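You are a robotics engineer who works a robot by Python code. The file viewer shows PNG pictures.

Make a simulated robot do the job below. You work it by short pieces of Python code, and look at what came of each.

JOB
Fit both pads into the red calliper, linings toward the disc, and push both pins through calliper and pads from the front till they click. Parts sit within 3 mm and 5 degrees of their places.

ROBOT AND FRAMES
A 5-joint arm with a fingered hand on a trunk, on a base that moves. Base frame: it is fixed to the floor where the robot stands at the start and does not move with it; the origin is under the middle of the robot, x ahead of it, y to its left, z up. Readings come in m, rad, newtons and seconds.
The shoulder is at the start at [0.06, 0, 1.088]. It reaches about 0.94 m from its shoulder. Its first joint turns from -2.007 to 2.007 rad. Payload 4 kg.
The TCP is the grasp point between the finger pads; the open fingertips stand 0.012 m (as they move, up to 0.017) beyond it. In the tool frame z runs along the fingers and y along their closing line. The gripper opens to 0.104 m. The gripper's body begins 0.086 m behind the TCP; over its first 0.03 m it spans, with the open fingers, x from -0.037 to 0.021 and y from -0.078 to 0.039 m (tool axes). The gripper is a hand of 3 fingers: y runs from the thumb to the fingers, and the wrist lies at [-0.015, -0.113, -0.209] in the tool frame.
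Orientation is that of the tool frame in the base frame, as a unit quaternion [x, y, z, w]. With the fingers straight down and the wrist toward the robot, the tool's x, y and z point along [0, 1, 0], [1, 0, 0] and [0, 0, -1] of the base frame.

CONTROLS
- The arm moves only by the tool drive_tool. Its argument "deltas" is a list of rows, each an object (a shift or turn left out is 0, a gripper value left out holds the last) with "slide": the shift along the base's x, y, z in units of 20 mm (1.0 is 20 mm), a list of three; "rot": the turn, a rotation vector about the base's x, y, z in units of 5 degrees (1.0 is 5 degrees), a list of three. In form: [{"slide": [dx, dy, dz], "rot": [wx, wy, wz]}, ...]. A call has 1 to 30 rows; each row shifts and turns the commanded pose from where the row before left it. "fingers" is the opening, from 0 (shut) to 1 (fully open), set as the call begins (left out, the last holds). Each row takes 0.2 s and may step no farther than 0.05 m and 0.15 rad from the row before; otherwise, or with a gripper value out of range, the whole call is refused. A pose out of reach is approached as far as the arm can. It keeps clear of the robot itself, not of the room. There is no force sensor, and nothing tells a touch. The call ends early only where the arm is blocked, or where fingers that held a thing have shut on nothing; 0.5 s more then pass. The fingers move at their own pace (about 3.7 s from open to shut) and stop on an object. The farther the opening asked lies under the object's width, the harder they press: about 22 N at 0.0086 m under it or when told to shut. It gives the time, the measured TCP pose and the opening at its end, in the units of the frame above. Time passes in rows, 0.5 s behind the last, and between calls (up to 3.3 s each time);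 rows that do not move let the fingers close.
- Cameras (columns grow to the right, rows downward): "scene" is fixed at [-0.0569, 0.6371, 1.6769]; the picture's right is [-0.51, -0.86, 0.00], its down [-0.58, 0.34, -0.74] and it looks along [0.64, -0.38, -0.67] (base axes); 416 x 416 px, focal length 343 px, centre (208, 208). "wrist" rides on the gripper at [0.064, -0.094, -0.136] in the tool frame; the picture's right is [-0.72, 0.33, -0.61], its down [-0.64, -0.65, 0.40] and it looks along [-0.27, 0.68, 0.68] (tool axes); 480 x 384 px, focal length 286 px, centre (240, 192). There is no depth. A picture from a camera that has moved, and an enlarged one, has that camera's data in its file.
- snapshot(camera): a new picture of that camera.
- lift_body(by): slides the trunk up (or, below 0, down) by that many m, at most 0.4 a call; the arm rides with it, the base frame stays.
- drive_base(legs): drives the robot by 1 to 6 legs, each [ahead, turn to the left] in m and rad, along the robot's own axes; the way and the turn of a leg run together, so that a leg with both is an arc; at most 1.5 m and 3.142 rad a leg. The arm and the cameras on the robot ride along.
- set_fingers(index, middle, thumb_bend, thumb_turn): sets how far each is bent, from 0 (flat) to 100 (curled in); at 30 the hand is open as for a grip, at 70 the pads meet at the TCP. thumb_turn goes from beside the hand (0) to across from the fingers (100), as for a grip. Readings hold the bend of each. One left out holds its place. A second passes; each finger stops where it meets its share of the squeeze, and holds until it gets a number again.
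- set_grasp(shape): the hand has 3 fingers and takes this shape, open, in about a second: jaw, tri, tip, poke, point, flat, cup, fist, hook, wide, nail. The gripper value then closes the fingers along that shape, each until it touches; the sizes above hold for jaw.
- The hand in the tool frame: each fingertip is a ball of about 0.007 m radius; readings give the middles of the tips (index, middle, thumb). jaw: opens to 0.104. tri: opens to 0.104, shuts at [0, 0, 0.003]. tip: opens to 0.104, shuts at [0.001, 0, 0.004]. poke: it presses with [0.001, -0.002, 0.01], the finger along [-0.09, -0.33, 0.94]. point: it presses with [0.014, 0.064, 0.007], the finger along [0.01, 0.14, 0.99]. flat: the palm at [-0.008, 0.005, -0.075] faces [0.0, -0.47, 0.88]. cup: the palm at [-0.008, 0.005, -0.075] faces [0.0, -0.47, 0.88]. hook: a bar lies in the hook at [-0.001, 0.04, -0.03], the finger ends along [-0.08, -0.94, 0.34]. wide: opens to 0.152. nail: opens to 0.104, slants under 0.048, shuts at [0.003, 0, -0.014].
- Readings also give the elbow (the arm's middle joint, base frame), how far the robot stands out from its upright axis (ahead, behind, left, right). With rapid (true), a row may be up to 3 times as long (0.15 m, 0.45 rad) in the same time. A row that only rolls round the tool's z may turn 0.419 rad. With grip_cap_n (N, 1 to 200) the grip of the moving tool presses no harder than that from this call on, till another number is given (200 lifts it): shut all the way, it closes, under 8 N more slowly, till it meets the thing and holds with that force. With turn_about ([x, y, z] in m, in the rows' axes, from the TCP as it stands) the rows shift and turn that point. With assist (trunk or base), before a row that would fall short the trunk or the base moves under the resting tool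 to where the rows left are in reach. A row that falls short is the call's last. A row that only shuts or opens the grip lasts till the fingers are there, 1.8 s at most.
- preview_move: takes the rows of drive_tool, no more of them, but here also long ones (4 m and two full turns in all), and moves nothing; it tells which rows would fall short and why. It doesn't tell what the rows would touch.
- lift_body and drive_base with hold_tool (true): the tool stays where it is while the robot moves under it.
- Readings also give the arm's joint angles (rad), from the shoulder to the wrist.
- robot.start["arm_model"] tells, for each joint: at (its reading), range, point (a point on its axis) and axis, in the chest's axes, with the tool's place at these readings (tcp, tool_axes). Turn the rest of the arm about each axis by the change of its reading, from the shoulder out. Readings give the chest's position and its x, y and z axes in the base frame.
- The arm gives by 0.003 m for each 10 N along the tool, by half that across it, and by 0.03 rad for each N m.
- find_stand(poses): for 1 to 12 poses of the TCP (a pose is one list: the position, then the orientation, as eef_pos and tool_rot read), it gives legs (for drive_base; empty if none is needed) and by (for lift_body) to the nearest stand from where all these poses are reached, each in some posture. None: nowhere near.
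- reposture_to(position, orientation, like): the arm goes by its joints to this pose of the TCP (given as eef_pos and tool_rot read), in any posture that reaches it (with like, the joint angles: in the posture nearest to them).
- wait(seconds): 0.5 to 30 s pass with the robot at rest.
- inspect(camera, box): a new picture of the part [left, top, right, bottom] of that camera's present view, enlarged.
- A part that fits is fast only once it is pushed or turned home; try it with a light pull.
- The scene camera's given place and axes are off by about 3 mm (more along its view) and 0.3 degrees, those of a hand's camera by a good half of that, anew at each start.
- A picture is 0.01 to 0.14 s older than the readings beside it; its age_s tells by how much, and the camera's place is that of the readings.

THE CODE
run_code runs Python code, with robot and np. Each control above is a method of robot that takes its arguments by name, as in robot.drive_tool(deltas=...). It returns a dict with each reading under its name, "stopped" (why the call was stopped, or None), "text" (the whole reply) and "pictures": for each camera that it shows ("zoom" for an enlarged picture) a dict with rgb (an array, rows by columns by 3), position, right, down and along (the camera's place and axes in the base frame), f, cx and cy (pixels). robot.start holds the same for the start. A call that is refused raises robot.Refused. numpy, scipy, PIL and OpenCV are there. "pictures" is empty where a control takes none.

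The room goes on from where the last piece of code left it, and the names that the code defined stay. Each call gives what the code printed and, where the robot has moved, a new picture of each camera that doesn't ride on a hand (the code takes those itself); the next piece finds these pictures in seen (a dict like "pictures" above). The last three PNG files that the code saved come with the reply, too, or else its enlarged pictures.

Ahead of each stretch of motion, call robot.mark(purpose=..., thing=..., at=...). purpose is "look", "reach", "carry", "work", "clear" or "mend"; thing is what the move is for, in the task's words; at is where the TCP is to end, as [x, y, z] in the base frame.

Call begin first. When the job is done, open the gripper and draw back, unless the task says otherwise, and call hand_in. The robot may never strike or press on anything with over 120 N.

Request:
begin()

```text
The code runs in /workdir/runs/start0.
time: 0.0
eef_pos: [0.5786, -0.3454, 1.2036]
tool_rot: [0.885, 0.465, -0.002, 0.001]
opening: 0.1036
shape: jaw
bend: [30.0, 30.0, 30.0, 97.0]
fingertips: [[0.006, 0.0576, 0.003], [-0.0108, 0.0587, 0.0041], [-0.0002, -0.0594, 0.0026]]
joint angles: [0.609, 0.358, 0.0, 1.264, 0.0, 0.874, -0.009]
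elbow: [0.1863, -0.0901, 1.391]
trunk travel left (down, up): [-0.601, 0.389]
robot x, y, heading: [0.0008, 0.0013, -0.002]
stands out: [0.642, 0.286, 0.326, 0.404]
chest position: [-0.0004, -0.0004, 1.0892]
chest axes: [[1.0, 0.0, 0.0], [0.0, 1.0, 0.0], [0.0, 0.0, 1.0]]
at 0 s; pictures: scene
```

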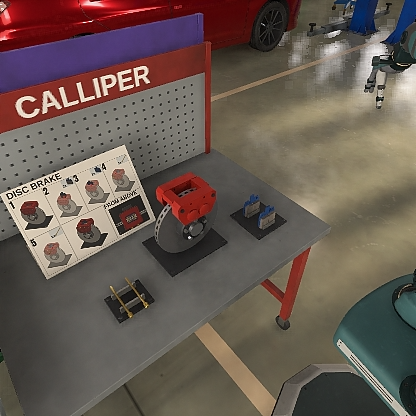

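```python
print(robot.start.keys())
print(robot.start['arm_model'])
from PIL import Image
def save(p,name):
    Image.fromarray(np.asarray(p['rgb']).astype(np.uint8)).save(name)
def insp(cam,box,name):
    r=robot.inspect(camera=cam,box=box)
    p=r['pictures']['zoom']; save(p,name); return p
z1=insp('scene',[0,135,160,295],'a.png')
z2=insp('scene',[135,165,245,275],'b.png')
z3=insp('scene',[222,180,292,250],'c.png')
print({k:v for k,v in z1.items() if k!='rgb'}, z1['rgb'].shape)
```

```text
dict_keys(['stopped', 'text', 'time', 'eef_pos', 'tool_rot', 'opening', 'shape', 'bend', 'fingertips', 'joint angles', 'elbow', 'trunk travel left (down, up)', 'robot x, y, heading', 'stands out', 'chest position', 'chest axes', 'pictures', 'arm_model'])
{'at': [0.60982, 0.35814, 0.0, 1.26379, 0.0, 0.87389, -0.00803], 'range': [[-1.95477, 1.95477], [-0.31416, 2.70526], [0.0, 0.0], [0.03491, 2.56563], [0.0, 0.0], [-2.00713, 2.00713], [-3.00197, 3.00197]], 'point': [[0.06, 0.0, -0.0999], [0.06, 0.0, 0.0001], [0.0892, -0.0204, 0.0954], [0.1862, -0.0881, 0.3048], [0.2806, -0.1541, 0.3364], [0.4781, -0.2921, 0.3241], [0.5126, -0.3162, 0.2682]], 'axis': [[0.0, 0.0, -1.0], [0.5726, 0.8198, 0.0], [0.0, 0.0, 0.0], [0.5726, 0.8198, 0.0], [0.0, 0.0, 0.0], [0.5726, 0.8198, 0.0], [0.4934, -0.3447, -0.7986]], 'slides': [False, False, False, False, False, False, False], 'tcp': [0.5795, -0.3448, 0.1148], 'tool_axes': [[0.5674, 0.8234, -0.0048], [0.8234, -0.5674, 0.0001], [-0.0026, -0.004, -1.0]]}
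{'position': array([-0.0569,  0.6371,  1.6769]), 'right': array([-0.5065, -0.8622,  0.    ]), 'down': array([-0.5783,  0.3397, -0.7417]), 'along': array([ 0.6395, -0.3757, -0.6707]), 'f': 892.5, 'cx': 540.8, 'cy': 189.8, 'age_s': 0.082} (416, 416, 3)
at 0 s; pictures: a.png, b.png, c.png
```

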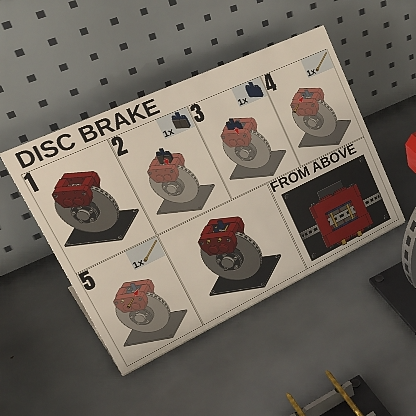

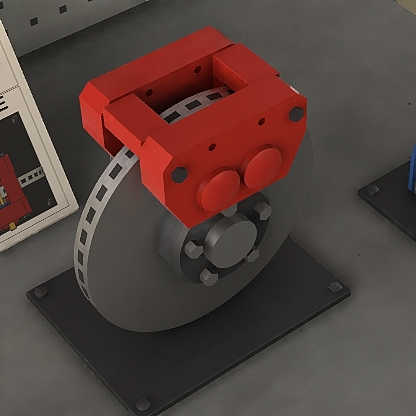

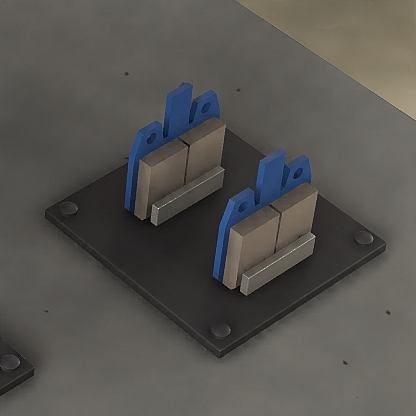

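```python
z4=insp('scene',[95,262,165,332],'a.png')
z5=insp('scene',[98,185,158,245],'b.png')
z6=insp('scene',[40,158,110,228],'c.png')
```

```text
at 0 s; pictures: a.png, b.png, c.png
```

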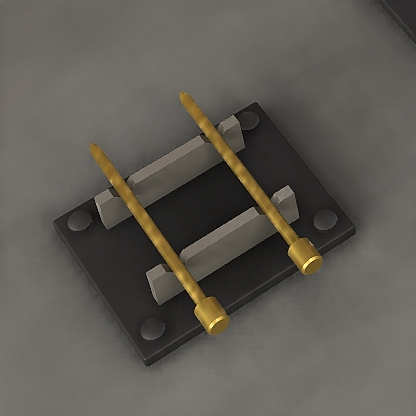

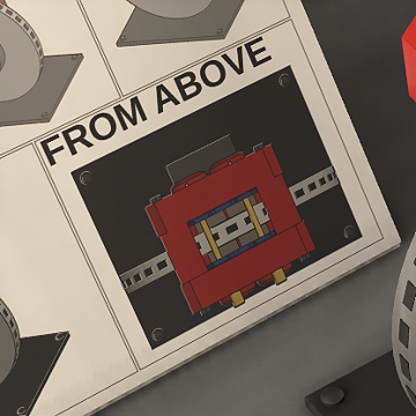

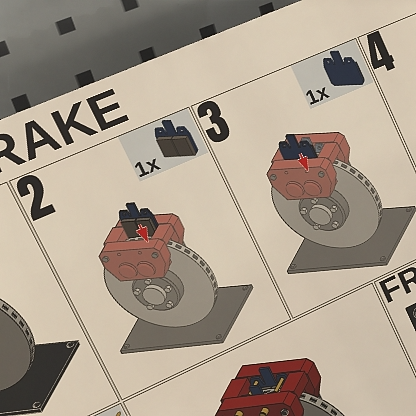

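```python
z7=insp('scene',[90,140,150,200],'a.png')
z8=insp('scene',[30,200,115,285],'b.png')
w=robot.snapshot(camera='wrist')['pictures']['wrist']; save(w,'c.png')
print({k:v for k,v in w.items() if k!='rgb'})
```

```text
{'position': array([ 0.5383, -0.2378,  1.3369]), 'right': array([-0.138 , -0.7741,  0.6178]), 'down': array([-0.902 , -0.1593, -0.4013]), 'along': array([ 0.409 , -0.6126, -0.6762]), 'f': 286.1, 'cx': 240.0, 'cy': 192.0, 'age_s': 0.093}
at 0 s; pictures: a.png, b.png, c.png
```

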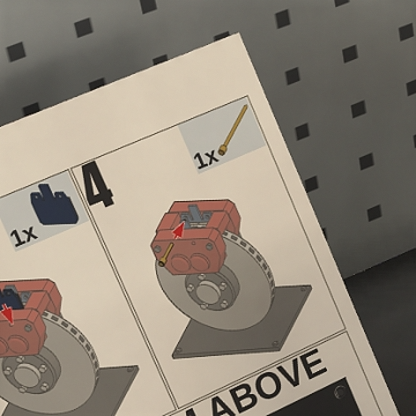

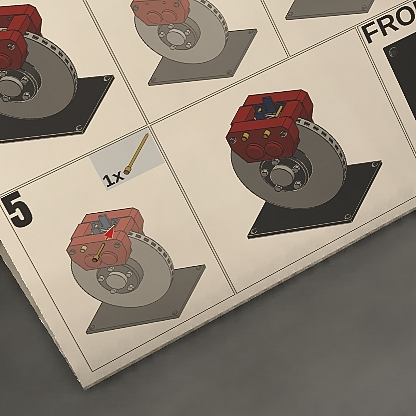

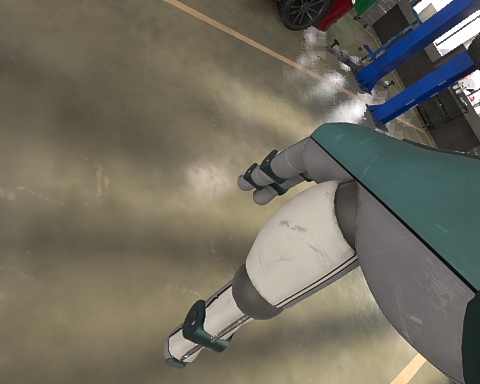

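```python
S=robot.start['pictures']['scene']
def ray(p,u,v):
    d=np.array(p['along'])+(u-p['cx'])/p['f']*np.array(p['right'])+(v-p['cy'])/p['f']*np.array(p['down'])
    return np.array(p['position']),d/np.linalg.norm(d)
def onz(p,u,v,z):
    o,d=ray(p,u,v); return o+d*(z-o[2])/d[2]
def proj(p,X):
    X=np.asarray(X,float)-p['position']; a=X@p['along']
    return np.stack([p['cx']+p['f']*(X@p['right'])/a,p['cy']+p['f']*(X@p['down'])/a],-1)
np.set_printoptions(precision=4,suppress=True,linewidth=150)
z9=insp('scene',[235,215,355,335],'a.png')
z10=insp('scene',[216,216,416,416],'b.png')
Image.fromarray(S['rgb']).resize((1040,1040),Image.LANCZOS).save('c.png')
print(onz(S,283,329,0))
for z in [0.7,0.75,0.8,0.85,0.9]:
    print(z,onz(S,330,229,z),onz(S,72,415,z),onz(S,212,150,z),onz(S,185,247,z),onz(S,258,220,z),onz(S,129,301,z))
```

```text
[ 0.5278 -0.1623  0.    ]
0.7 [ 0.5217 -0.2651  0.7   ] [0.3726 0.7863 0.7   ] [ 1.253  -0.1566  0.7   ] [0.7295 0.2756 0.7   ] [ 0.7081 -0.0492  0.7   ] [0.6149 0.5415 0.7   ]
0.75 [ 0.4921 -0.2189  0.75  ] [0.3506 0.7786 0.75  ] [ 1.186 -0.116  0.75 ] [0.6892 0.2941 0.75  ] [ 0.6689 -0.0141  0.75  ] [0.5805 0.5464 0.75  ]
0.8 [ 0.4625 -0.1728  0.8   ] [0.3286 0.771  0.8   ] [ 1.1189 -0.0754  0.8   ] [0.649  0.3126 0.8   ] [0.6298 0.0211 0.8   ] [0.5461 0.5513 0.8   ]
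0.85 [ 0.4329 -0.1266  0.85  ] [0.3066 0.7634 0.85  ] [ 1.0519 -0.0348  0.85  ] [0.6087 0.3311 0.85  ] [0.5906 0.0562 0.85  ] [0.5117 0.5562 0.85  ]
0.9 [ 0.4033 -0.0804  0.9   ] [0.2846 0.7557 0.9   ] [0.9848 0.0059 0.9   ] [0.5685 0.3496 0.9   ] [0.5515 0.0913 0.9   ] [0.4774 0.5611 0.9   ]
at 0 s; pictures: a.png, b.png, c.png
```

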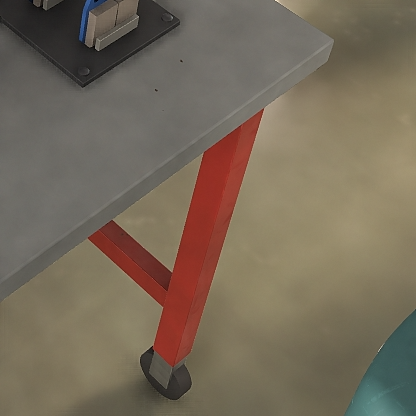

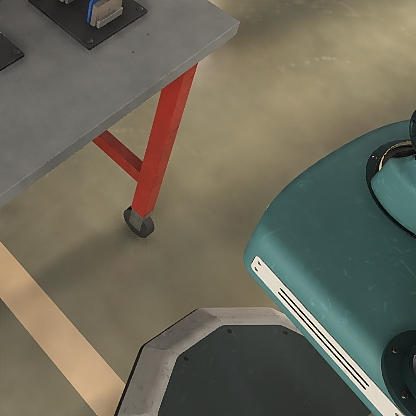

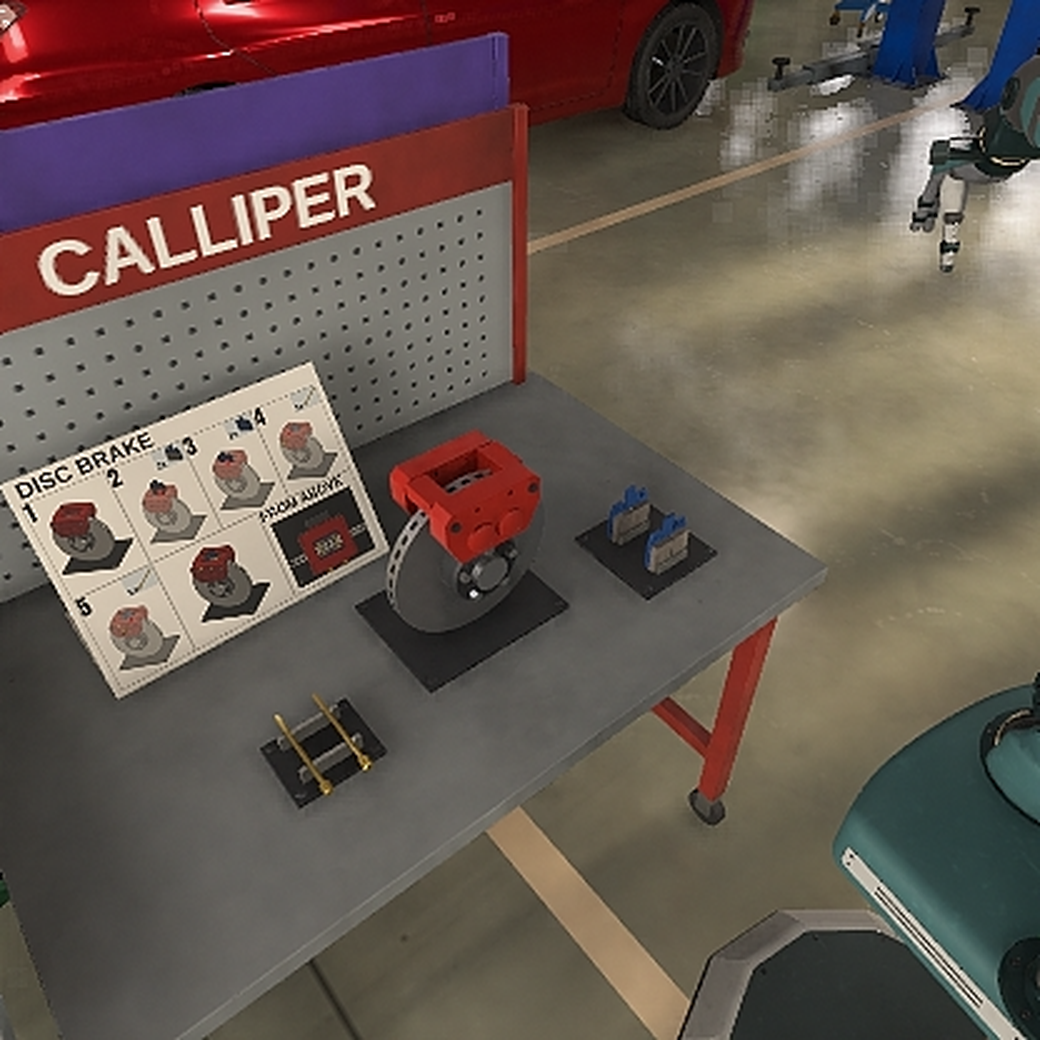

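```python
import cv2
from PIL import ImageDraw
def grab(cam,box,n=1):
    ps=[robot.inspect(camera=cam,box=[float(b) for b in box])['pictures']['zoom'] for _ in range(n)]
    p=dict(ps[0]); p['rgb']=np.mean([q['rgb'].astype(float) for q in ps],0)
    return p
def up(p,k):
    q=dict(p); a=np.asarray(p['rgb']).astype(np.float32)
    q['rgb']=cv2.resize(a,None,fx=k,fy=k,interpolation=cv2.INTER_CUBIC)
    q['f']=p['f']*k;q['cx']=p['cx']*k;q['cy']=p['cy']*k
    return q
def show(p,name,lines=(),pts=(),gam=1.0):
    a=np.clip(np.asarray(p['rgb'],float),0,255)/255
    im=Image.fromarray((a**gam*255).astype(np.uint8)); d=ImageDraw.Draw(im)
    for L in lines:
        uv=proj(p,np.array(L))-0.5; d.line([tuple(x) for x in uv],fill=(0,255,0),width=1)
    for X in pts:
        u,v=proj(p,X)-0.5; d.line([(u-5,v),(u+5,v)],fill=(0,255,255)); d.line([(u,v-5),(u,v+5)],fill=(0,255,255))
    im.save(name)
sc=up(grab('scene',[152,165,222,235],3),2.5); show(sc,'a.png',gam=0.7)
sp=up(grab('scene',[224,180,294,250],3),2.5); show(sp,'b.png',gam=0.7)
sn=up(grab('scene',[95,262,165,332],3),2.5); show(sn,'c.png',gam=0.7)
for p in (sc,sp,sn): print(p['f'],p['cx'],p['cy'],p['rgb'].shape)
```

```text
5100.0 832.0 638.75 (1040, 1040, 3)
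5100.0 -237.75 416.0 (1040, 1040, 3)
5100.0 1678.75 -802.25 (1040, 1040, 3)
at 0 s; pictures: a.png, b.png, c.png
```

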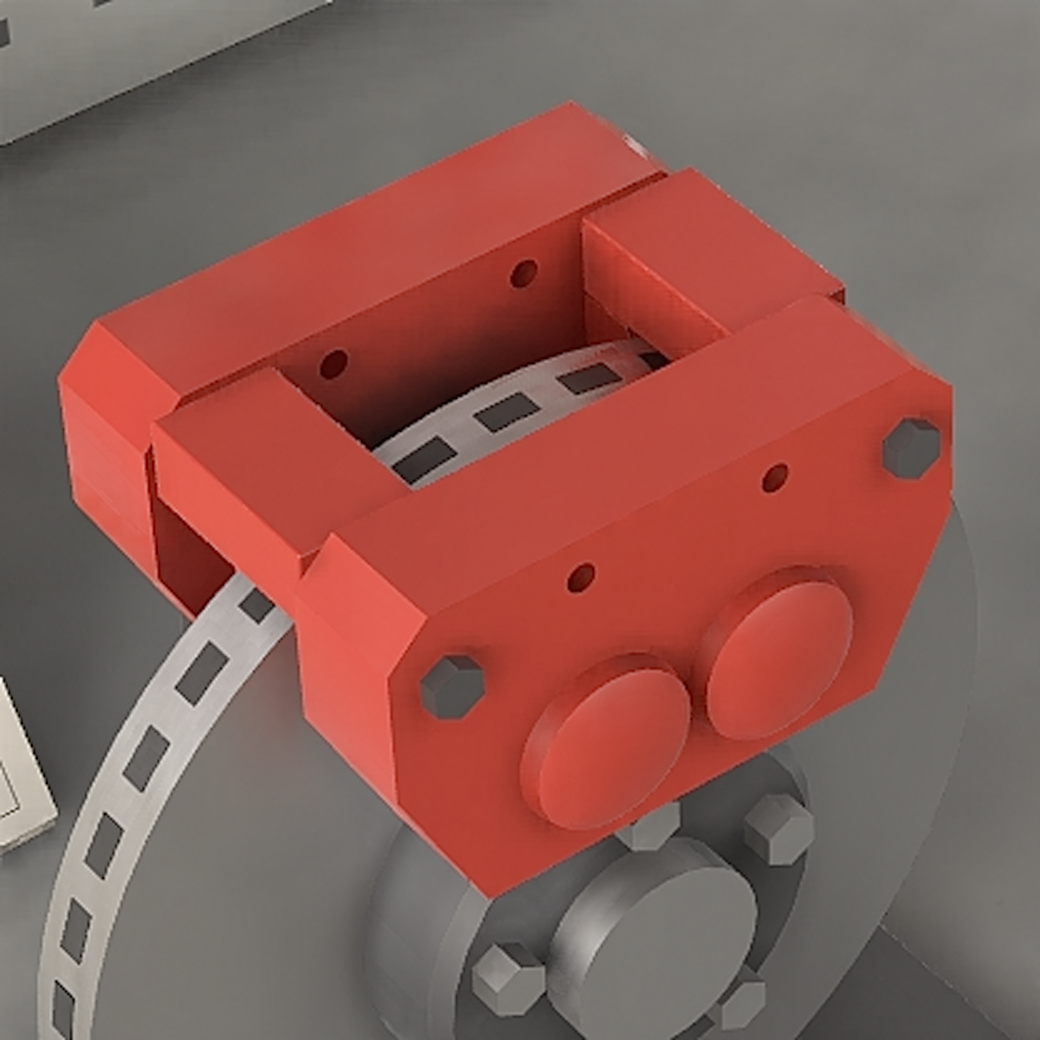

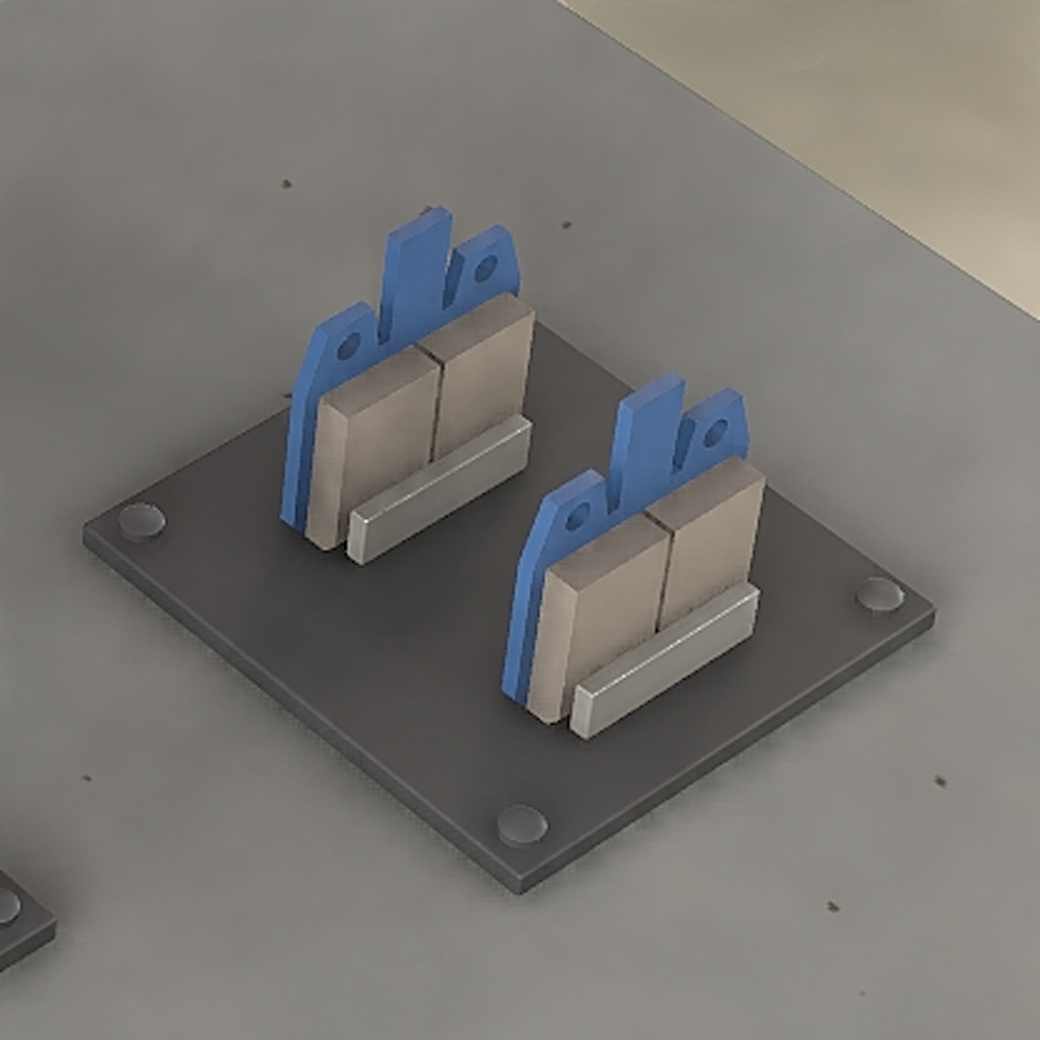

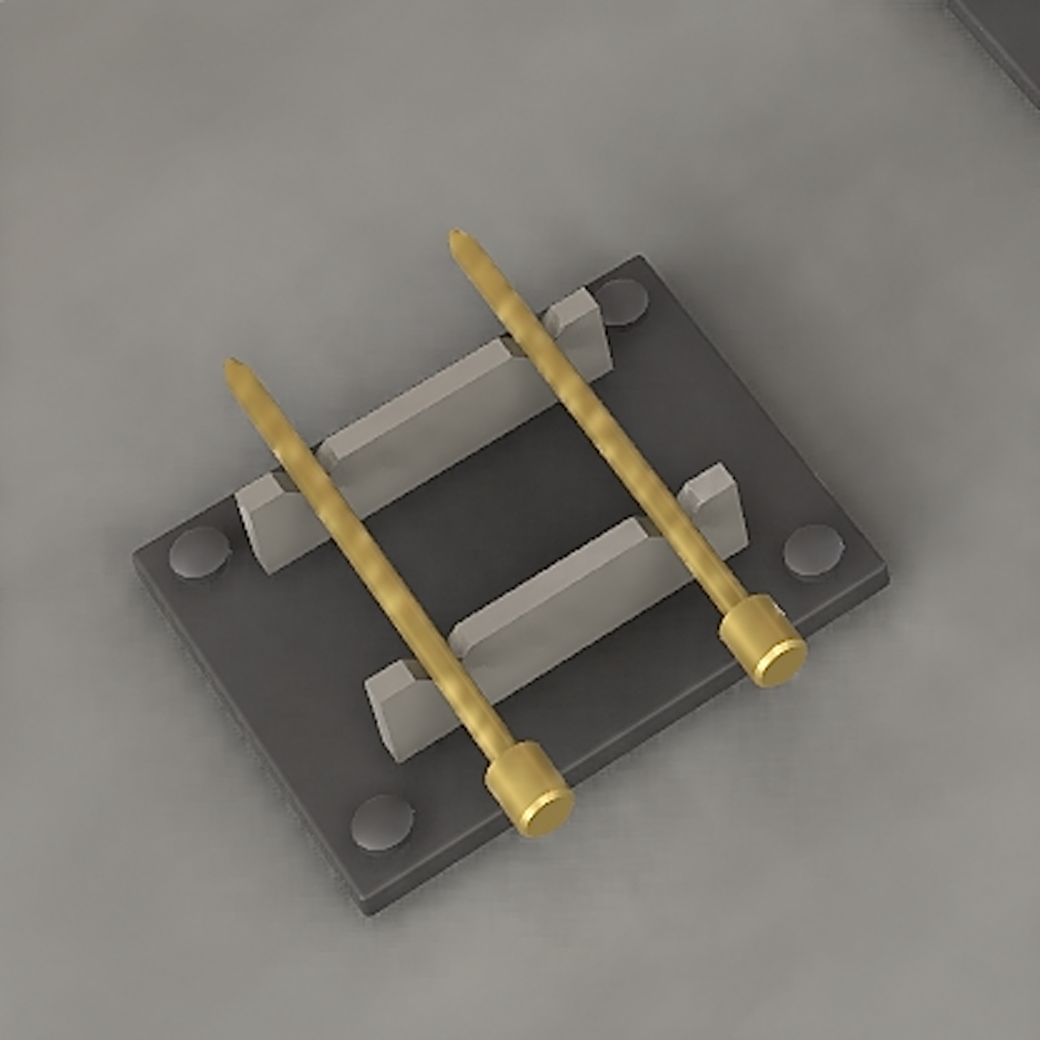

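```python
from scipy.optimize import least_squares
from scipy.spatial.transform import Rotation as Rot
def Rz(a): return Rot.from_rotvec([0,0,a]).as_matrix()
sb=up(grab('scene',[138,190,232,284],2),2.5); show(sb,'a.png',gam=0.6)
def cal_pts(d):
    xi,xo,yt,yw,yb,zb,yo,z1,z2,y3,z3,yh,zh=d
    return dict(RRL=[xo,yt,0],RRR=[xo,-yt,0],RFL=[xi,yt,0],RFR=[xi,-yt,0],FRL=[-xi,yt,0],FRR=[-xi,-yt,0],FFL=[-xo,yt,0],FFR=[-xo,-yt,0],
      BLri=[xi,yw,zb],BLro=[xi,yb,zb],BLfo=[-xi,yb,zb],BRri=[xi,-yw,zb],BRro=[xi,-yb,zb],BRfo=[-xi,-yb,zb],BLfi=[-xi,yw,zb],BRfi=[-xi,-yw,zb],
      F1L=[-xo,yo,z1],F2L=[-xo,yo,z2],F3L=[-xo,y3,z3],F3R=[-xo,-y3,z3],F2R=[-xo,-yo,z2],F1R=[-xo,-yo,z1],
      HL=[-xo,yh,zh],HR=[-xo,-yh,zh],HLr=[xi,yh,zh],HRr=[xi,-yh,zh],R1L=[xo,yo,z1],R2L=[xo,yo,z2],R1R=[xo,-yo,z1],R2R=[xo,-yo,z2])
obs_sc=dict(RRL=(97,320),RRR=(571,101),RFL=(181,396),RFR=(657,168),FRL=(333,533),FRR=(826,295),FFL=(427,617),FFR=(922,370),BLri=(275,367),BLro=(153,422),BLfo=(301,557),BRri=(583,220),BRro=(691,169),BRfo=(845,290),
 F1L=(388,679),F2L=(398,805),F3L=(492,898),F3R=(875,688),F2R=(951,505),F1R=(952,386),HL=(580,578),HR=(775,478),HLr=(334,364),HRr=(524,273),R1L=(58,378),R2L=(73,499))
def f(x,zt):
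    P=cal_pts(x[3:]); R=Rz(x[2]); o=np.array([x[0],x[1],zt])
    return np.concatenate([proj(sc,o+R@P[k])-v for k,v in obs_sc.items()])
x0=[0.55,0.33,0.14,.025,.055,.06,.04,.065,-.002,.07,-.01,-.045,.045,-.08,.023,-.013]
for zt in (0.98,1.0):
    s=least_squares(f,x0,args=(zt,)); print(zt,s.x[:2],np.degrees(s.x[2]),s.x[3:]*1000,np.abs(s.fun).max())
zt=0.76
def rect(p,uvs,z):
    P=[onz(p,u,v,z) for u,v in uvs]
    for a,b in zip(P,P[1:]): print(a,b,np.linalg.norm(b-a),np.degrees(np.arctan2(*(b-a)[[1,0]])))
print('pads');rect(sp,[(84,526),(520,877),(936,609)],zt+.006)
print('pins');rect(sn,[(133,555),(364,900),(886,564),(641,254)],zt+.006)
rect(S,[(330,227),(72,413)],zt)
```

```text
0.98 [0.7262 0.2598] 8.263058450989549 [ 28.675   62.6449  64.9081  41.722   72.5814  -3.086   75.6822 -10.6513 -45.6751  53.6138 -87.7791  25.9302 -10.5273] 6.360281320440322
1.0 [0.7037 0.2706] 8.263058509727186 [ 27.8521  60.8471  63.0453  40.5247  70.4984  -2.9975  73.5103 -10.3456 -44.3643  52.0752 -85.2599  25.186  -10.2252] 6.360281375688942
pads
[0.7325 0.0763 0.766 ] [0.5752 0.053  0.766 ] 0.15894709208538876 -171.55600585755656
[0.5752 0.053  0.766 ] [ 0.5963 -0.0946  0.766 ] 0.1490201884292318 -81.89232550450727
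pins
[0.6137 0.6119 0.766 ] [0.5155 0.5974 0.766 ] 0.09928257787605821 -171.56149077457167
[0.5155 0.5974 0.766 ] [0.5333 0.4792 0.766 ] 0.11947284950228554 -81.44360502476327
[0.5333 0.4792 0.766 ] [0.6313 0.4935 0.766 ] 0.09905172761649457 8.311600475161992
[ 0.4938 -0.2174  0.76  ] [0.3505 0.776  0.76  ] 1.003685273613535 98.20818070086727
at 0 s; pictures: a.png
```

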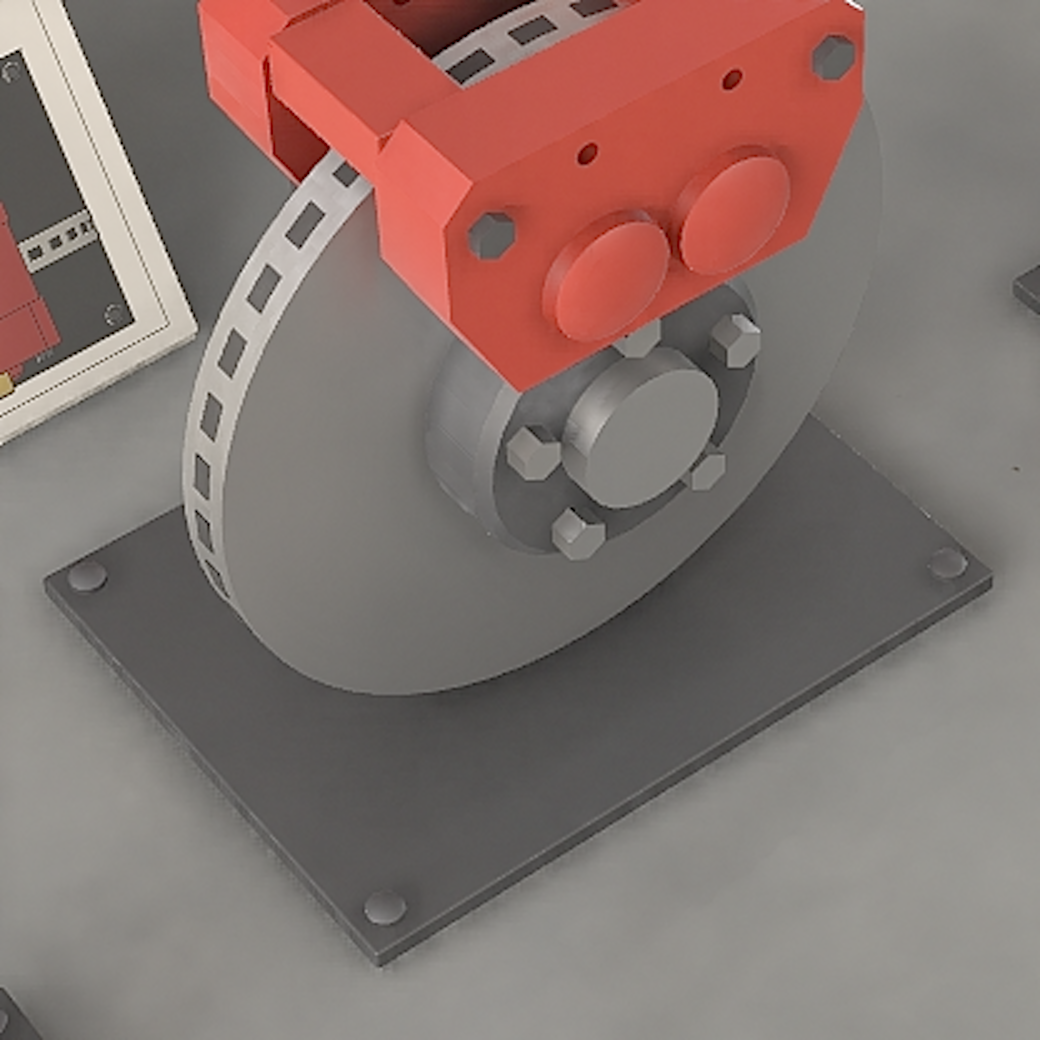

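```python
zp=0.760
rect(sb,[(44,581),(380,954),(993,572)],zp)
yaw=np.radians(8.3); RB=Rz(yaw)
Pb=[RB.T@onz(sb,u,v,zp) for u,v in [(44,581),(380,954),(993,572)]]; print('base local',Pb)
for zt in (0.98,1.0,1.02,1.04):
    s=least_squares(f,x0,args=(zt,)); print(zt,RB.T@[*s.x[:2],zt],s.x[3:]*1000)
# pads: local origin = bottom centre of plate's front(lining-side) face
def pad_pts(d):
    t,w,tw,th,eh,e1,e2,hy,hz,sh,lt,lw,lh=d
    return dict(BLr=[t,w,0],BLf=[0,w,0],TLr=[t,tw,th],TLf=[0,tw,th],TRr=[t,-tw,th],TRf=[0,-tw,th],
      ELor=[t,e2,eh],ELof=[0,e2,eh],ELir=[t,e1,eh],ELif=[0,e1,eh],ERir=[t,-e1,eh],ERif=[0,-e1,eh],ERor=[t,-e2,eh],ERof=[0,-e2,eh],
      HL=[0,hy,hz],HR=[0,-hy,hz],SLr=[t,w,sh],SLf=[0,w,sh],SRf=[0,-w,sh],SRr=[t,-w,sh],BRr=[t,-w,0],BRf=[0,-w,0],
      LL=[-lt,lw,lh],LR=[-lt,-lw,lh],LC=[-lt,0,lh],LC0=[0,0,lh])
obsB=dict(BLr=(502,692),BLf=(516,704),TLr=(620,402),TLf=(633,412),TRr=(673,372),TRf=(686,381),ELor=(542,497),ELof=(555,507),ELir=(591,469),ELif=(604,479),ERir=(683,412),ERif=(696,422),ERor=(729,386),ERof=(742,396),HL=(578,517),HR=(715,434),SLr=(521,558),SLf=(534,568),SRf=(749,432),LL=(577,593),LR=(766,479),LC=(673,535),LC0=(645,513))
obsA=dict(BLr=(280,519),BLf=(293,530),TLr=(388,234),TLf=(401,243),TRr=(441,206),TRf=(453,214),ELor=(315,326),ELof=(327,336),ELir=(363,300),ELif=(375,309),ERir=(453,250),ERif=(466,258),ERor=(498,224),ERof=(511,233),HL=(349,346),HR=(485,269),SLr=(294,387),SLf=(306,396),SRf=(521,269),LL=(346,418),LR=(535,312),LC=(442,364),LC0=(414,344))
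def fp(x):
    P=pad_pts(x[4:]); r=[]
    for o,ob in ((x[0:2],obsA),(x[2:4],obsB)):
        r+= [proj(sp,RB@(np.array([*o,zp])+P[k]))-v for k,v in ob.items()]
    return np.concatenate(r)
s2=least_squares(fp,[.69,-.1,.62,-.1,.005,.038,.01,.085,.07,.015,.033,.025,.06,.055,.011,.033,.045])
print(s2.x[:4],s2.x[4:]*1000,np.abs(s2.fun).max())
def L(p,u,v,z): return RB.T@onz(p,u,v,z)
print('rail',L(sp,570,729,zp),L(sp,584,740,zp),L(sp,754,633,zp))
for z in (0.776,0.778,0.78): print(L(sp,588,699,z))
print('pin rack',L(sn,400,763,zp),L(sn,748,544,zp),L(sn,270,575,zp))
for z in (0.78,0.785,0.79): print(z,L(sn,378,700,z),'pinL',L(sn,231,358,z),L(sn,547,815,z),'pinR',L(sn,455,230,z),L(sn,782,665,z))
```

```text
[0.7782 0.4209 0.76  ] [0.59   0.3921 0.76  ] 0.1904423765434786 -171.28628059201048
[0.59   0.3921 0.76  ] [0.6258 0.1537 0.76  ] 0.24102841373945477 -81.45257984428228
base local [array([0.8308, 0.3042, 0.76  ]), array([0.6404, 0.3028, 0.76  ]), array([0.6414, 0.0618, 0.76  ])]
0.98 [0.7561 0.1522 0.98  ] [ 28.675   62.6449  64.9081  41.722   72.5814  -3.086   75.6822 -10.6513 -45.6751  53.6138 -87.7791  25.9302 -10.5273]
1.0 [0.7354 0.1662 1.    ] [ 27.8521  60.8471  63.0453  40.5247  70.4984  -2.9975  73.5103 -10.3456 -44.3643  52.0752 -85.2599  25.186  -10.2252]
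1.02 [0.7147 0.1801 1.02  ] [ 27.0292  59.0493  61.1826  39.3273  68.4154  -2.9089  71.3383 -10.0399 -43.0535  50.5366 -82.7408  24.4419  -9.923 ]
1.04 [0.6941 0.1941 1.04  ] [ 26.2062  57.2515  59.3198  38.13    66.3325  -2.8203  69.1663  -9.7343 -41.7427  48.9979 -80.2217  23.6977  -9.6209]
[ 0.7053 -0.1151  0.6238 -0.115 ] [ 4.5756 38.7055  9.2145 82.2012 64.0047 16.2463 32.7942 24.3116 55.8666 47.3858 10.5718 33.625  43.3018] 3.5586232118884027
rail [ 0.6084 -0.0807  0.76  ] [ 0.6035 -0.0806  0.76  ] [ 0.6031 -0.142   0.76  ]
[ 0.6029 -0.0791  0.776 ]
[ 0.6017 -0.0775  0.778 ]
[ 0.6004 -0.0759  0.78  ]
pin rack [0.6224 0.496  0.76  ] [0.6226 0.4154 0.76  ] [0.6779 0.4962 0.76  ]
0.78 [0.6248 0.4959 0.78  ] pinL [0.7164 0.4814 0.78  ] [0.5817 0.4823 0.78  ] pinR [0.7162 0.4289 0.78  ] [0.5815 0.4295 0.78  ]
0.785 [0.6215 0.4967 0.785 ] pinL [0.7126 0.4823 0.785 ] [0.5786 0.4832 0.785 ] pinR [0.7124 0.43   0.785 ] [0.5785 0.4306 0.785 ]
0.79 [0.6182 0.4975 0.79  ] pinL [0.7088 0.4831 0.79  ] [0.5756 0.484  0.79  ] pinR [0.7086 0.4312 0.79  ] [0.5754 0.4318 0.79  ]
at 0 s; pictures: none, as the robot has not moved
```

```python
R0=Rot.from_quat(robot.start['tool_rot']).as_matrix(); P0=np.array(robot.start['eef_pos'])
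print(robot.start['tool_rot'],robot.start['eef_pos'],robot.start['joint angles'],robot.start['fingertips'])
tips=[P0+R0@t for t in robot.start['fingertips']]
sh0=up(grab('scene',[346,45,416,115],2),2.5); show(sh0,'a.png',pts=tips,gam=0.8)
wh0=up(grab('wrist',[220,130,330,218],2),2); show(wh0,'b.png',pts=tips,gam=0.8)
wh1=up(grab('wrist',[145,285,255,373],2),2); show(wh1,'c.png',pts=tips,gam=0.8)
print(wh0['f'],wh0['rgb'].shape)
```

```text
[0.885, 0.465, -0.002, 0.001] [0.5786, -0.3454, 1.2036] [0.609, 0.358, 0.0, 1.264, 0.0, 0.874, -0.009] [[0.006, 0.0576, 0.003], [-0.0108, 0.0587, 0.0041], [-0.0002, -0.0594, 0.0026]]
2496.4 (768, 960, 3)
at 0 s; pictures: a.png, b.png, c.png
```

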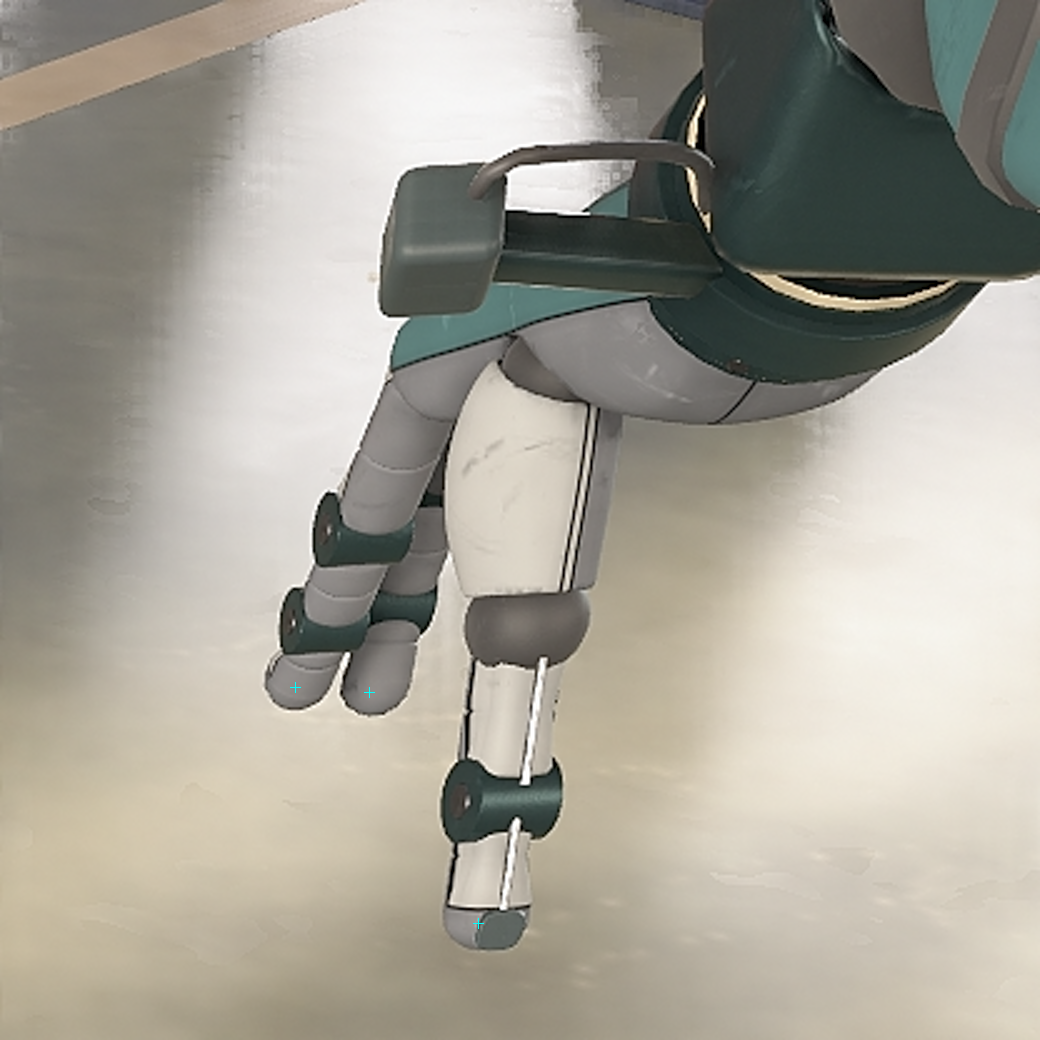

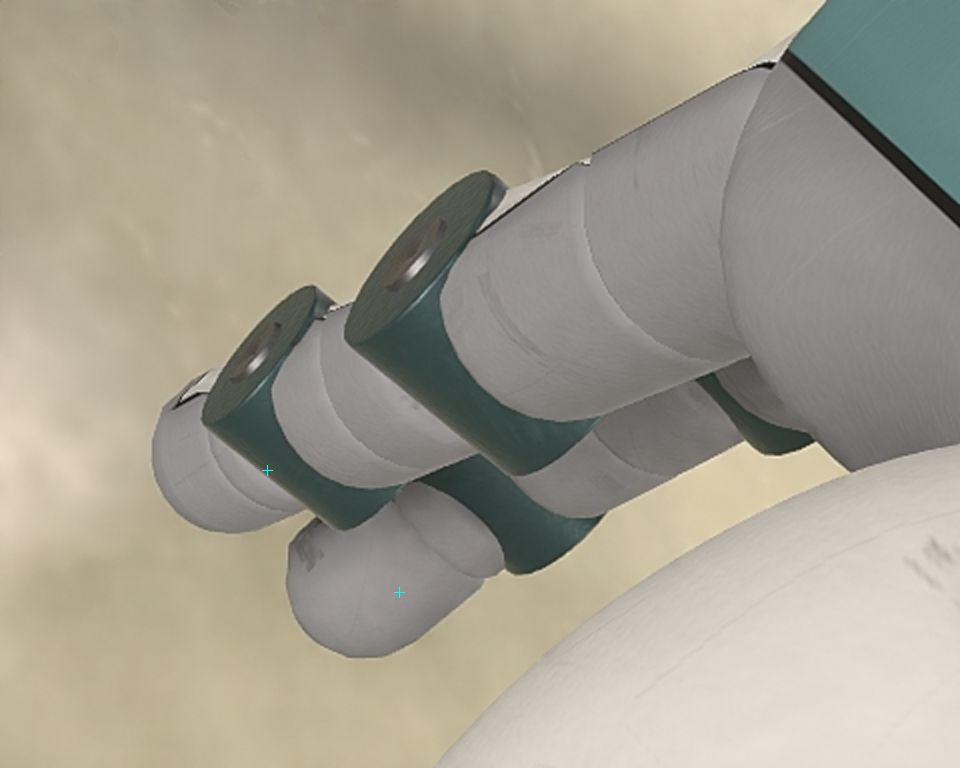

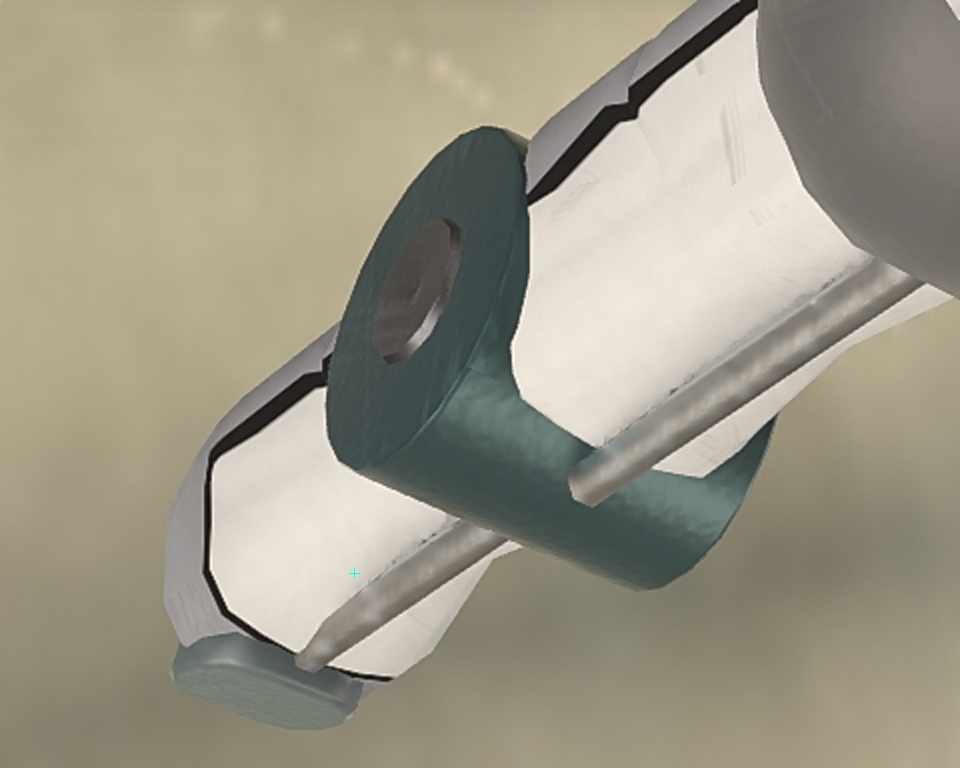

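```python
AM=robot.start['arm_model']; JI=[0,1,3,5,6]
q_at=np.array(AM['at'])[JI]; QR=np.array(AM['range'])[JI]
PT=np.array(AM['point'])[JI]; AX=np.array(AM['axis'])[JI]; AX/=np.linalg.norm(AX,axis=1)[:,None]
T0p=np.array(AM['tcp']); T0R=Rot.from_matrix(np.array(AM['tool_axes']).T).as_matrix()
def fk(q,ch):
    p=T0p.copy();R=T0R.copy()
    for i in range(4,-1,-1):
        M=Rot.from_rotvec(AX[i]*(q[i]-q_at[i])).as_matrix(); p=PT[i]+M@(p-PT[i]); R=M@R
    return ch[0]+ch[1]@p, ch[1]@R
def chest(r): return np.array(r['chest position']),Rot.from_matrix(np.array(r['chest axes']).T).as_matrix()
def pose(r): return np.array(r['eef_pos']),Rot.from_quat(r['tool_rot']).as_matrix()
def qs(r): return np.array(r['joint angles'])[JI]
r=robot.start
p,R=fk(qs(r),chest(r)); print(p,P0,np.degrees(Rot.from_matrix(R@R0.T).as_rotvec()))
RA=T0R.T@AX[4]; WR=T0R.T@(PT[3]-T0p); print('roll axis',RA,'wrist',WR,T0R.T@(PT[4]-T0p))
print('links',np.linalg.norm(PT[2]-PT[1]),np.linalg.norm(PT[3]-PT[2]),'plane offs',(PT-PT[0])@AX[1],AX[4]@AX[1])
for z in (0.9,0.95,0.99): print('chest',z,onz(S,335,336,z),onz(S,413,274,z),onz(S,398,412,z))
for z in (0.2,0.3,0.4): print('base',z,onz(S,312,364,z),onz(S,283,383,z),onz(S,272,414,z),onz(S,347,365,z))
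def Wd(X): return RB@np.array(X,float)
def Lc(X): return RB.T@np.array(X,float)
Rn=RB@np.array([[0,1,0],[1,0,0],[0,0,-1.]]).T
def plist(p,R): return [float(v) for v in p]+[float(v) for v in Rot.from_matrix(R).as_quat()]
print(robot.find_stand(poses=[plist(Wd([0.7076,-0.1126,0.84]),Rn)])['text'])
print(robot.find_stand(poses=[plist(Wd([0.735,0.185,1.04]),Rn)])['text'])
print(robot.find_stand(poses=[plist(Wd([0.626,-0.117,0.84]),Rz(np.pi)@Rn)])['text'])
def row(p0,R0_,p1,R1): return dict(slide=[float(v) for v in (p1-p0)/0.02],rot=[float(v) for v in np.degrees(Rot.from_matrix(R1@R0_.T).as_rotvec())/5])
print(robot.preview_move(deltas=[row(P0,R0,Wd([0.7076,-0.1126,0.9]),Rn)])['text'])
```

```text
[ 0.5793 -0.3448  1.204 ] [ 0.5786 -0.3454  1.2036] [-0.0429  0.0281  0.0839]
roll axis [-0.      0.6018  0.7987] wrist [-0.0151 -0.1134 -0.2092] [-0.0151 -0.0713 -0.1533]
links 0.3413651124529278 0.3566428185173508 plane offs [ 0.      0.      0.     -0.0001 -0.0001] -6.422107864544609e-05
chest 0.9 [0.1371 0.1712 0.9   ] [ 0.1589 -0.1512  0.9   ] [-0.046  0.182  0.9  ]
chest 0.95 [0.1246 0.2012 0.95  ] [ 0.145  -0.1005  0.95  ] [-0.0467  0.2113  0.95  ]
chest 0.99 [0.1146 0.2252 0.99  ] [ 0.1339 -0.0599  0.99  ] [-0.0473  0.2347  0.99  ]
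base 0.2 [ 0.2703 -0.0701  0.2   ] [0.2727 0.0866 0.2   ] [0.2053 0.1969 0.2   ] [ 0.1916 -0.1957  0.2   ]
base 0.3 [ 0.2482 -0.0222  0.3   ] [0.2504 0.1239 0.3   ] [0.1875 0.2267 0.3   ] [ 0.1748 -0.1393  0.3   ]
base 0.4 [0.226  0.0257 0.4   ] [0.2281 0.1612 0.4   ] [0.1698 0.2565 0.4   ] [ 0.158  -0.0829  0.4   ]
legs: [[0.0, -1.571], [0.15, 0.0], [0.0, 1.833]]
by: 0.0
legs: [[0.0, 0.983], [0.2704, 0.0], [0.0, -1.244]]
by: 0.0
legs: None
by: None
would fall short: row 1 (row 1: the arm can't take that pose from this posture; short by 0.294 m and 0.506 rad; no clear posture reaches the last pose from here; it does with the tool turned by [-0.157, -0.209, 0.0] rad about the base axes; with assist the robot looks for a place from which the rows are in reach)
fingertips at the last pose, as now bent (base frame): [[0.774, 0.006, 0.896], [0.777, -0.011, 0.895], [0.659, -0.017, 0.897]]
at 0 s; pictures: scene
```

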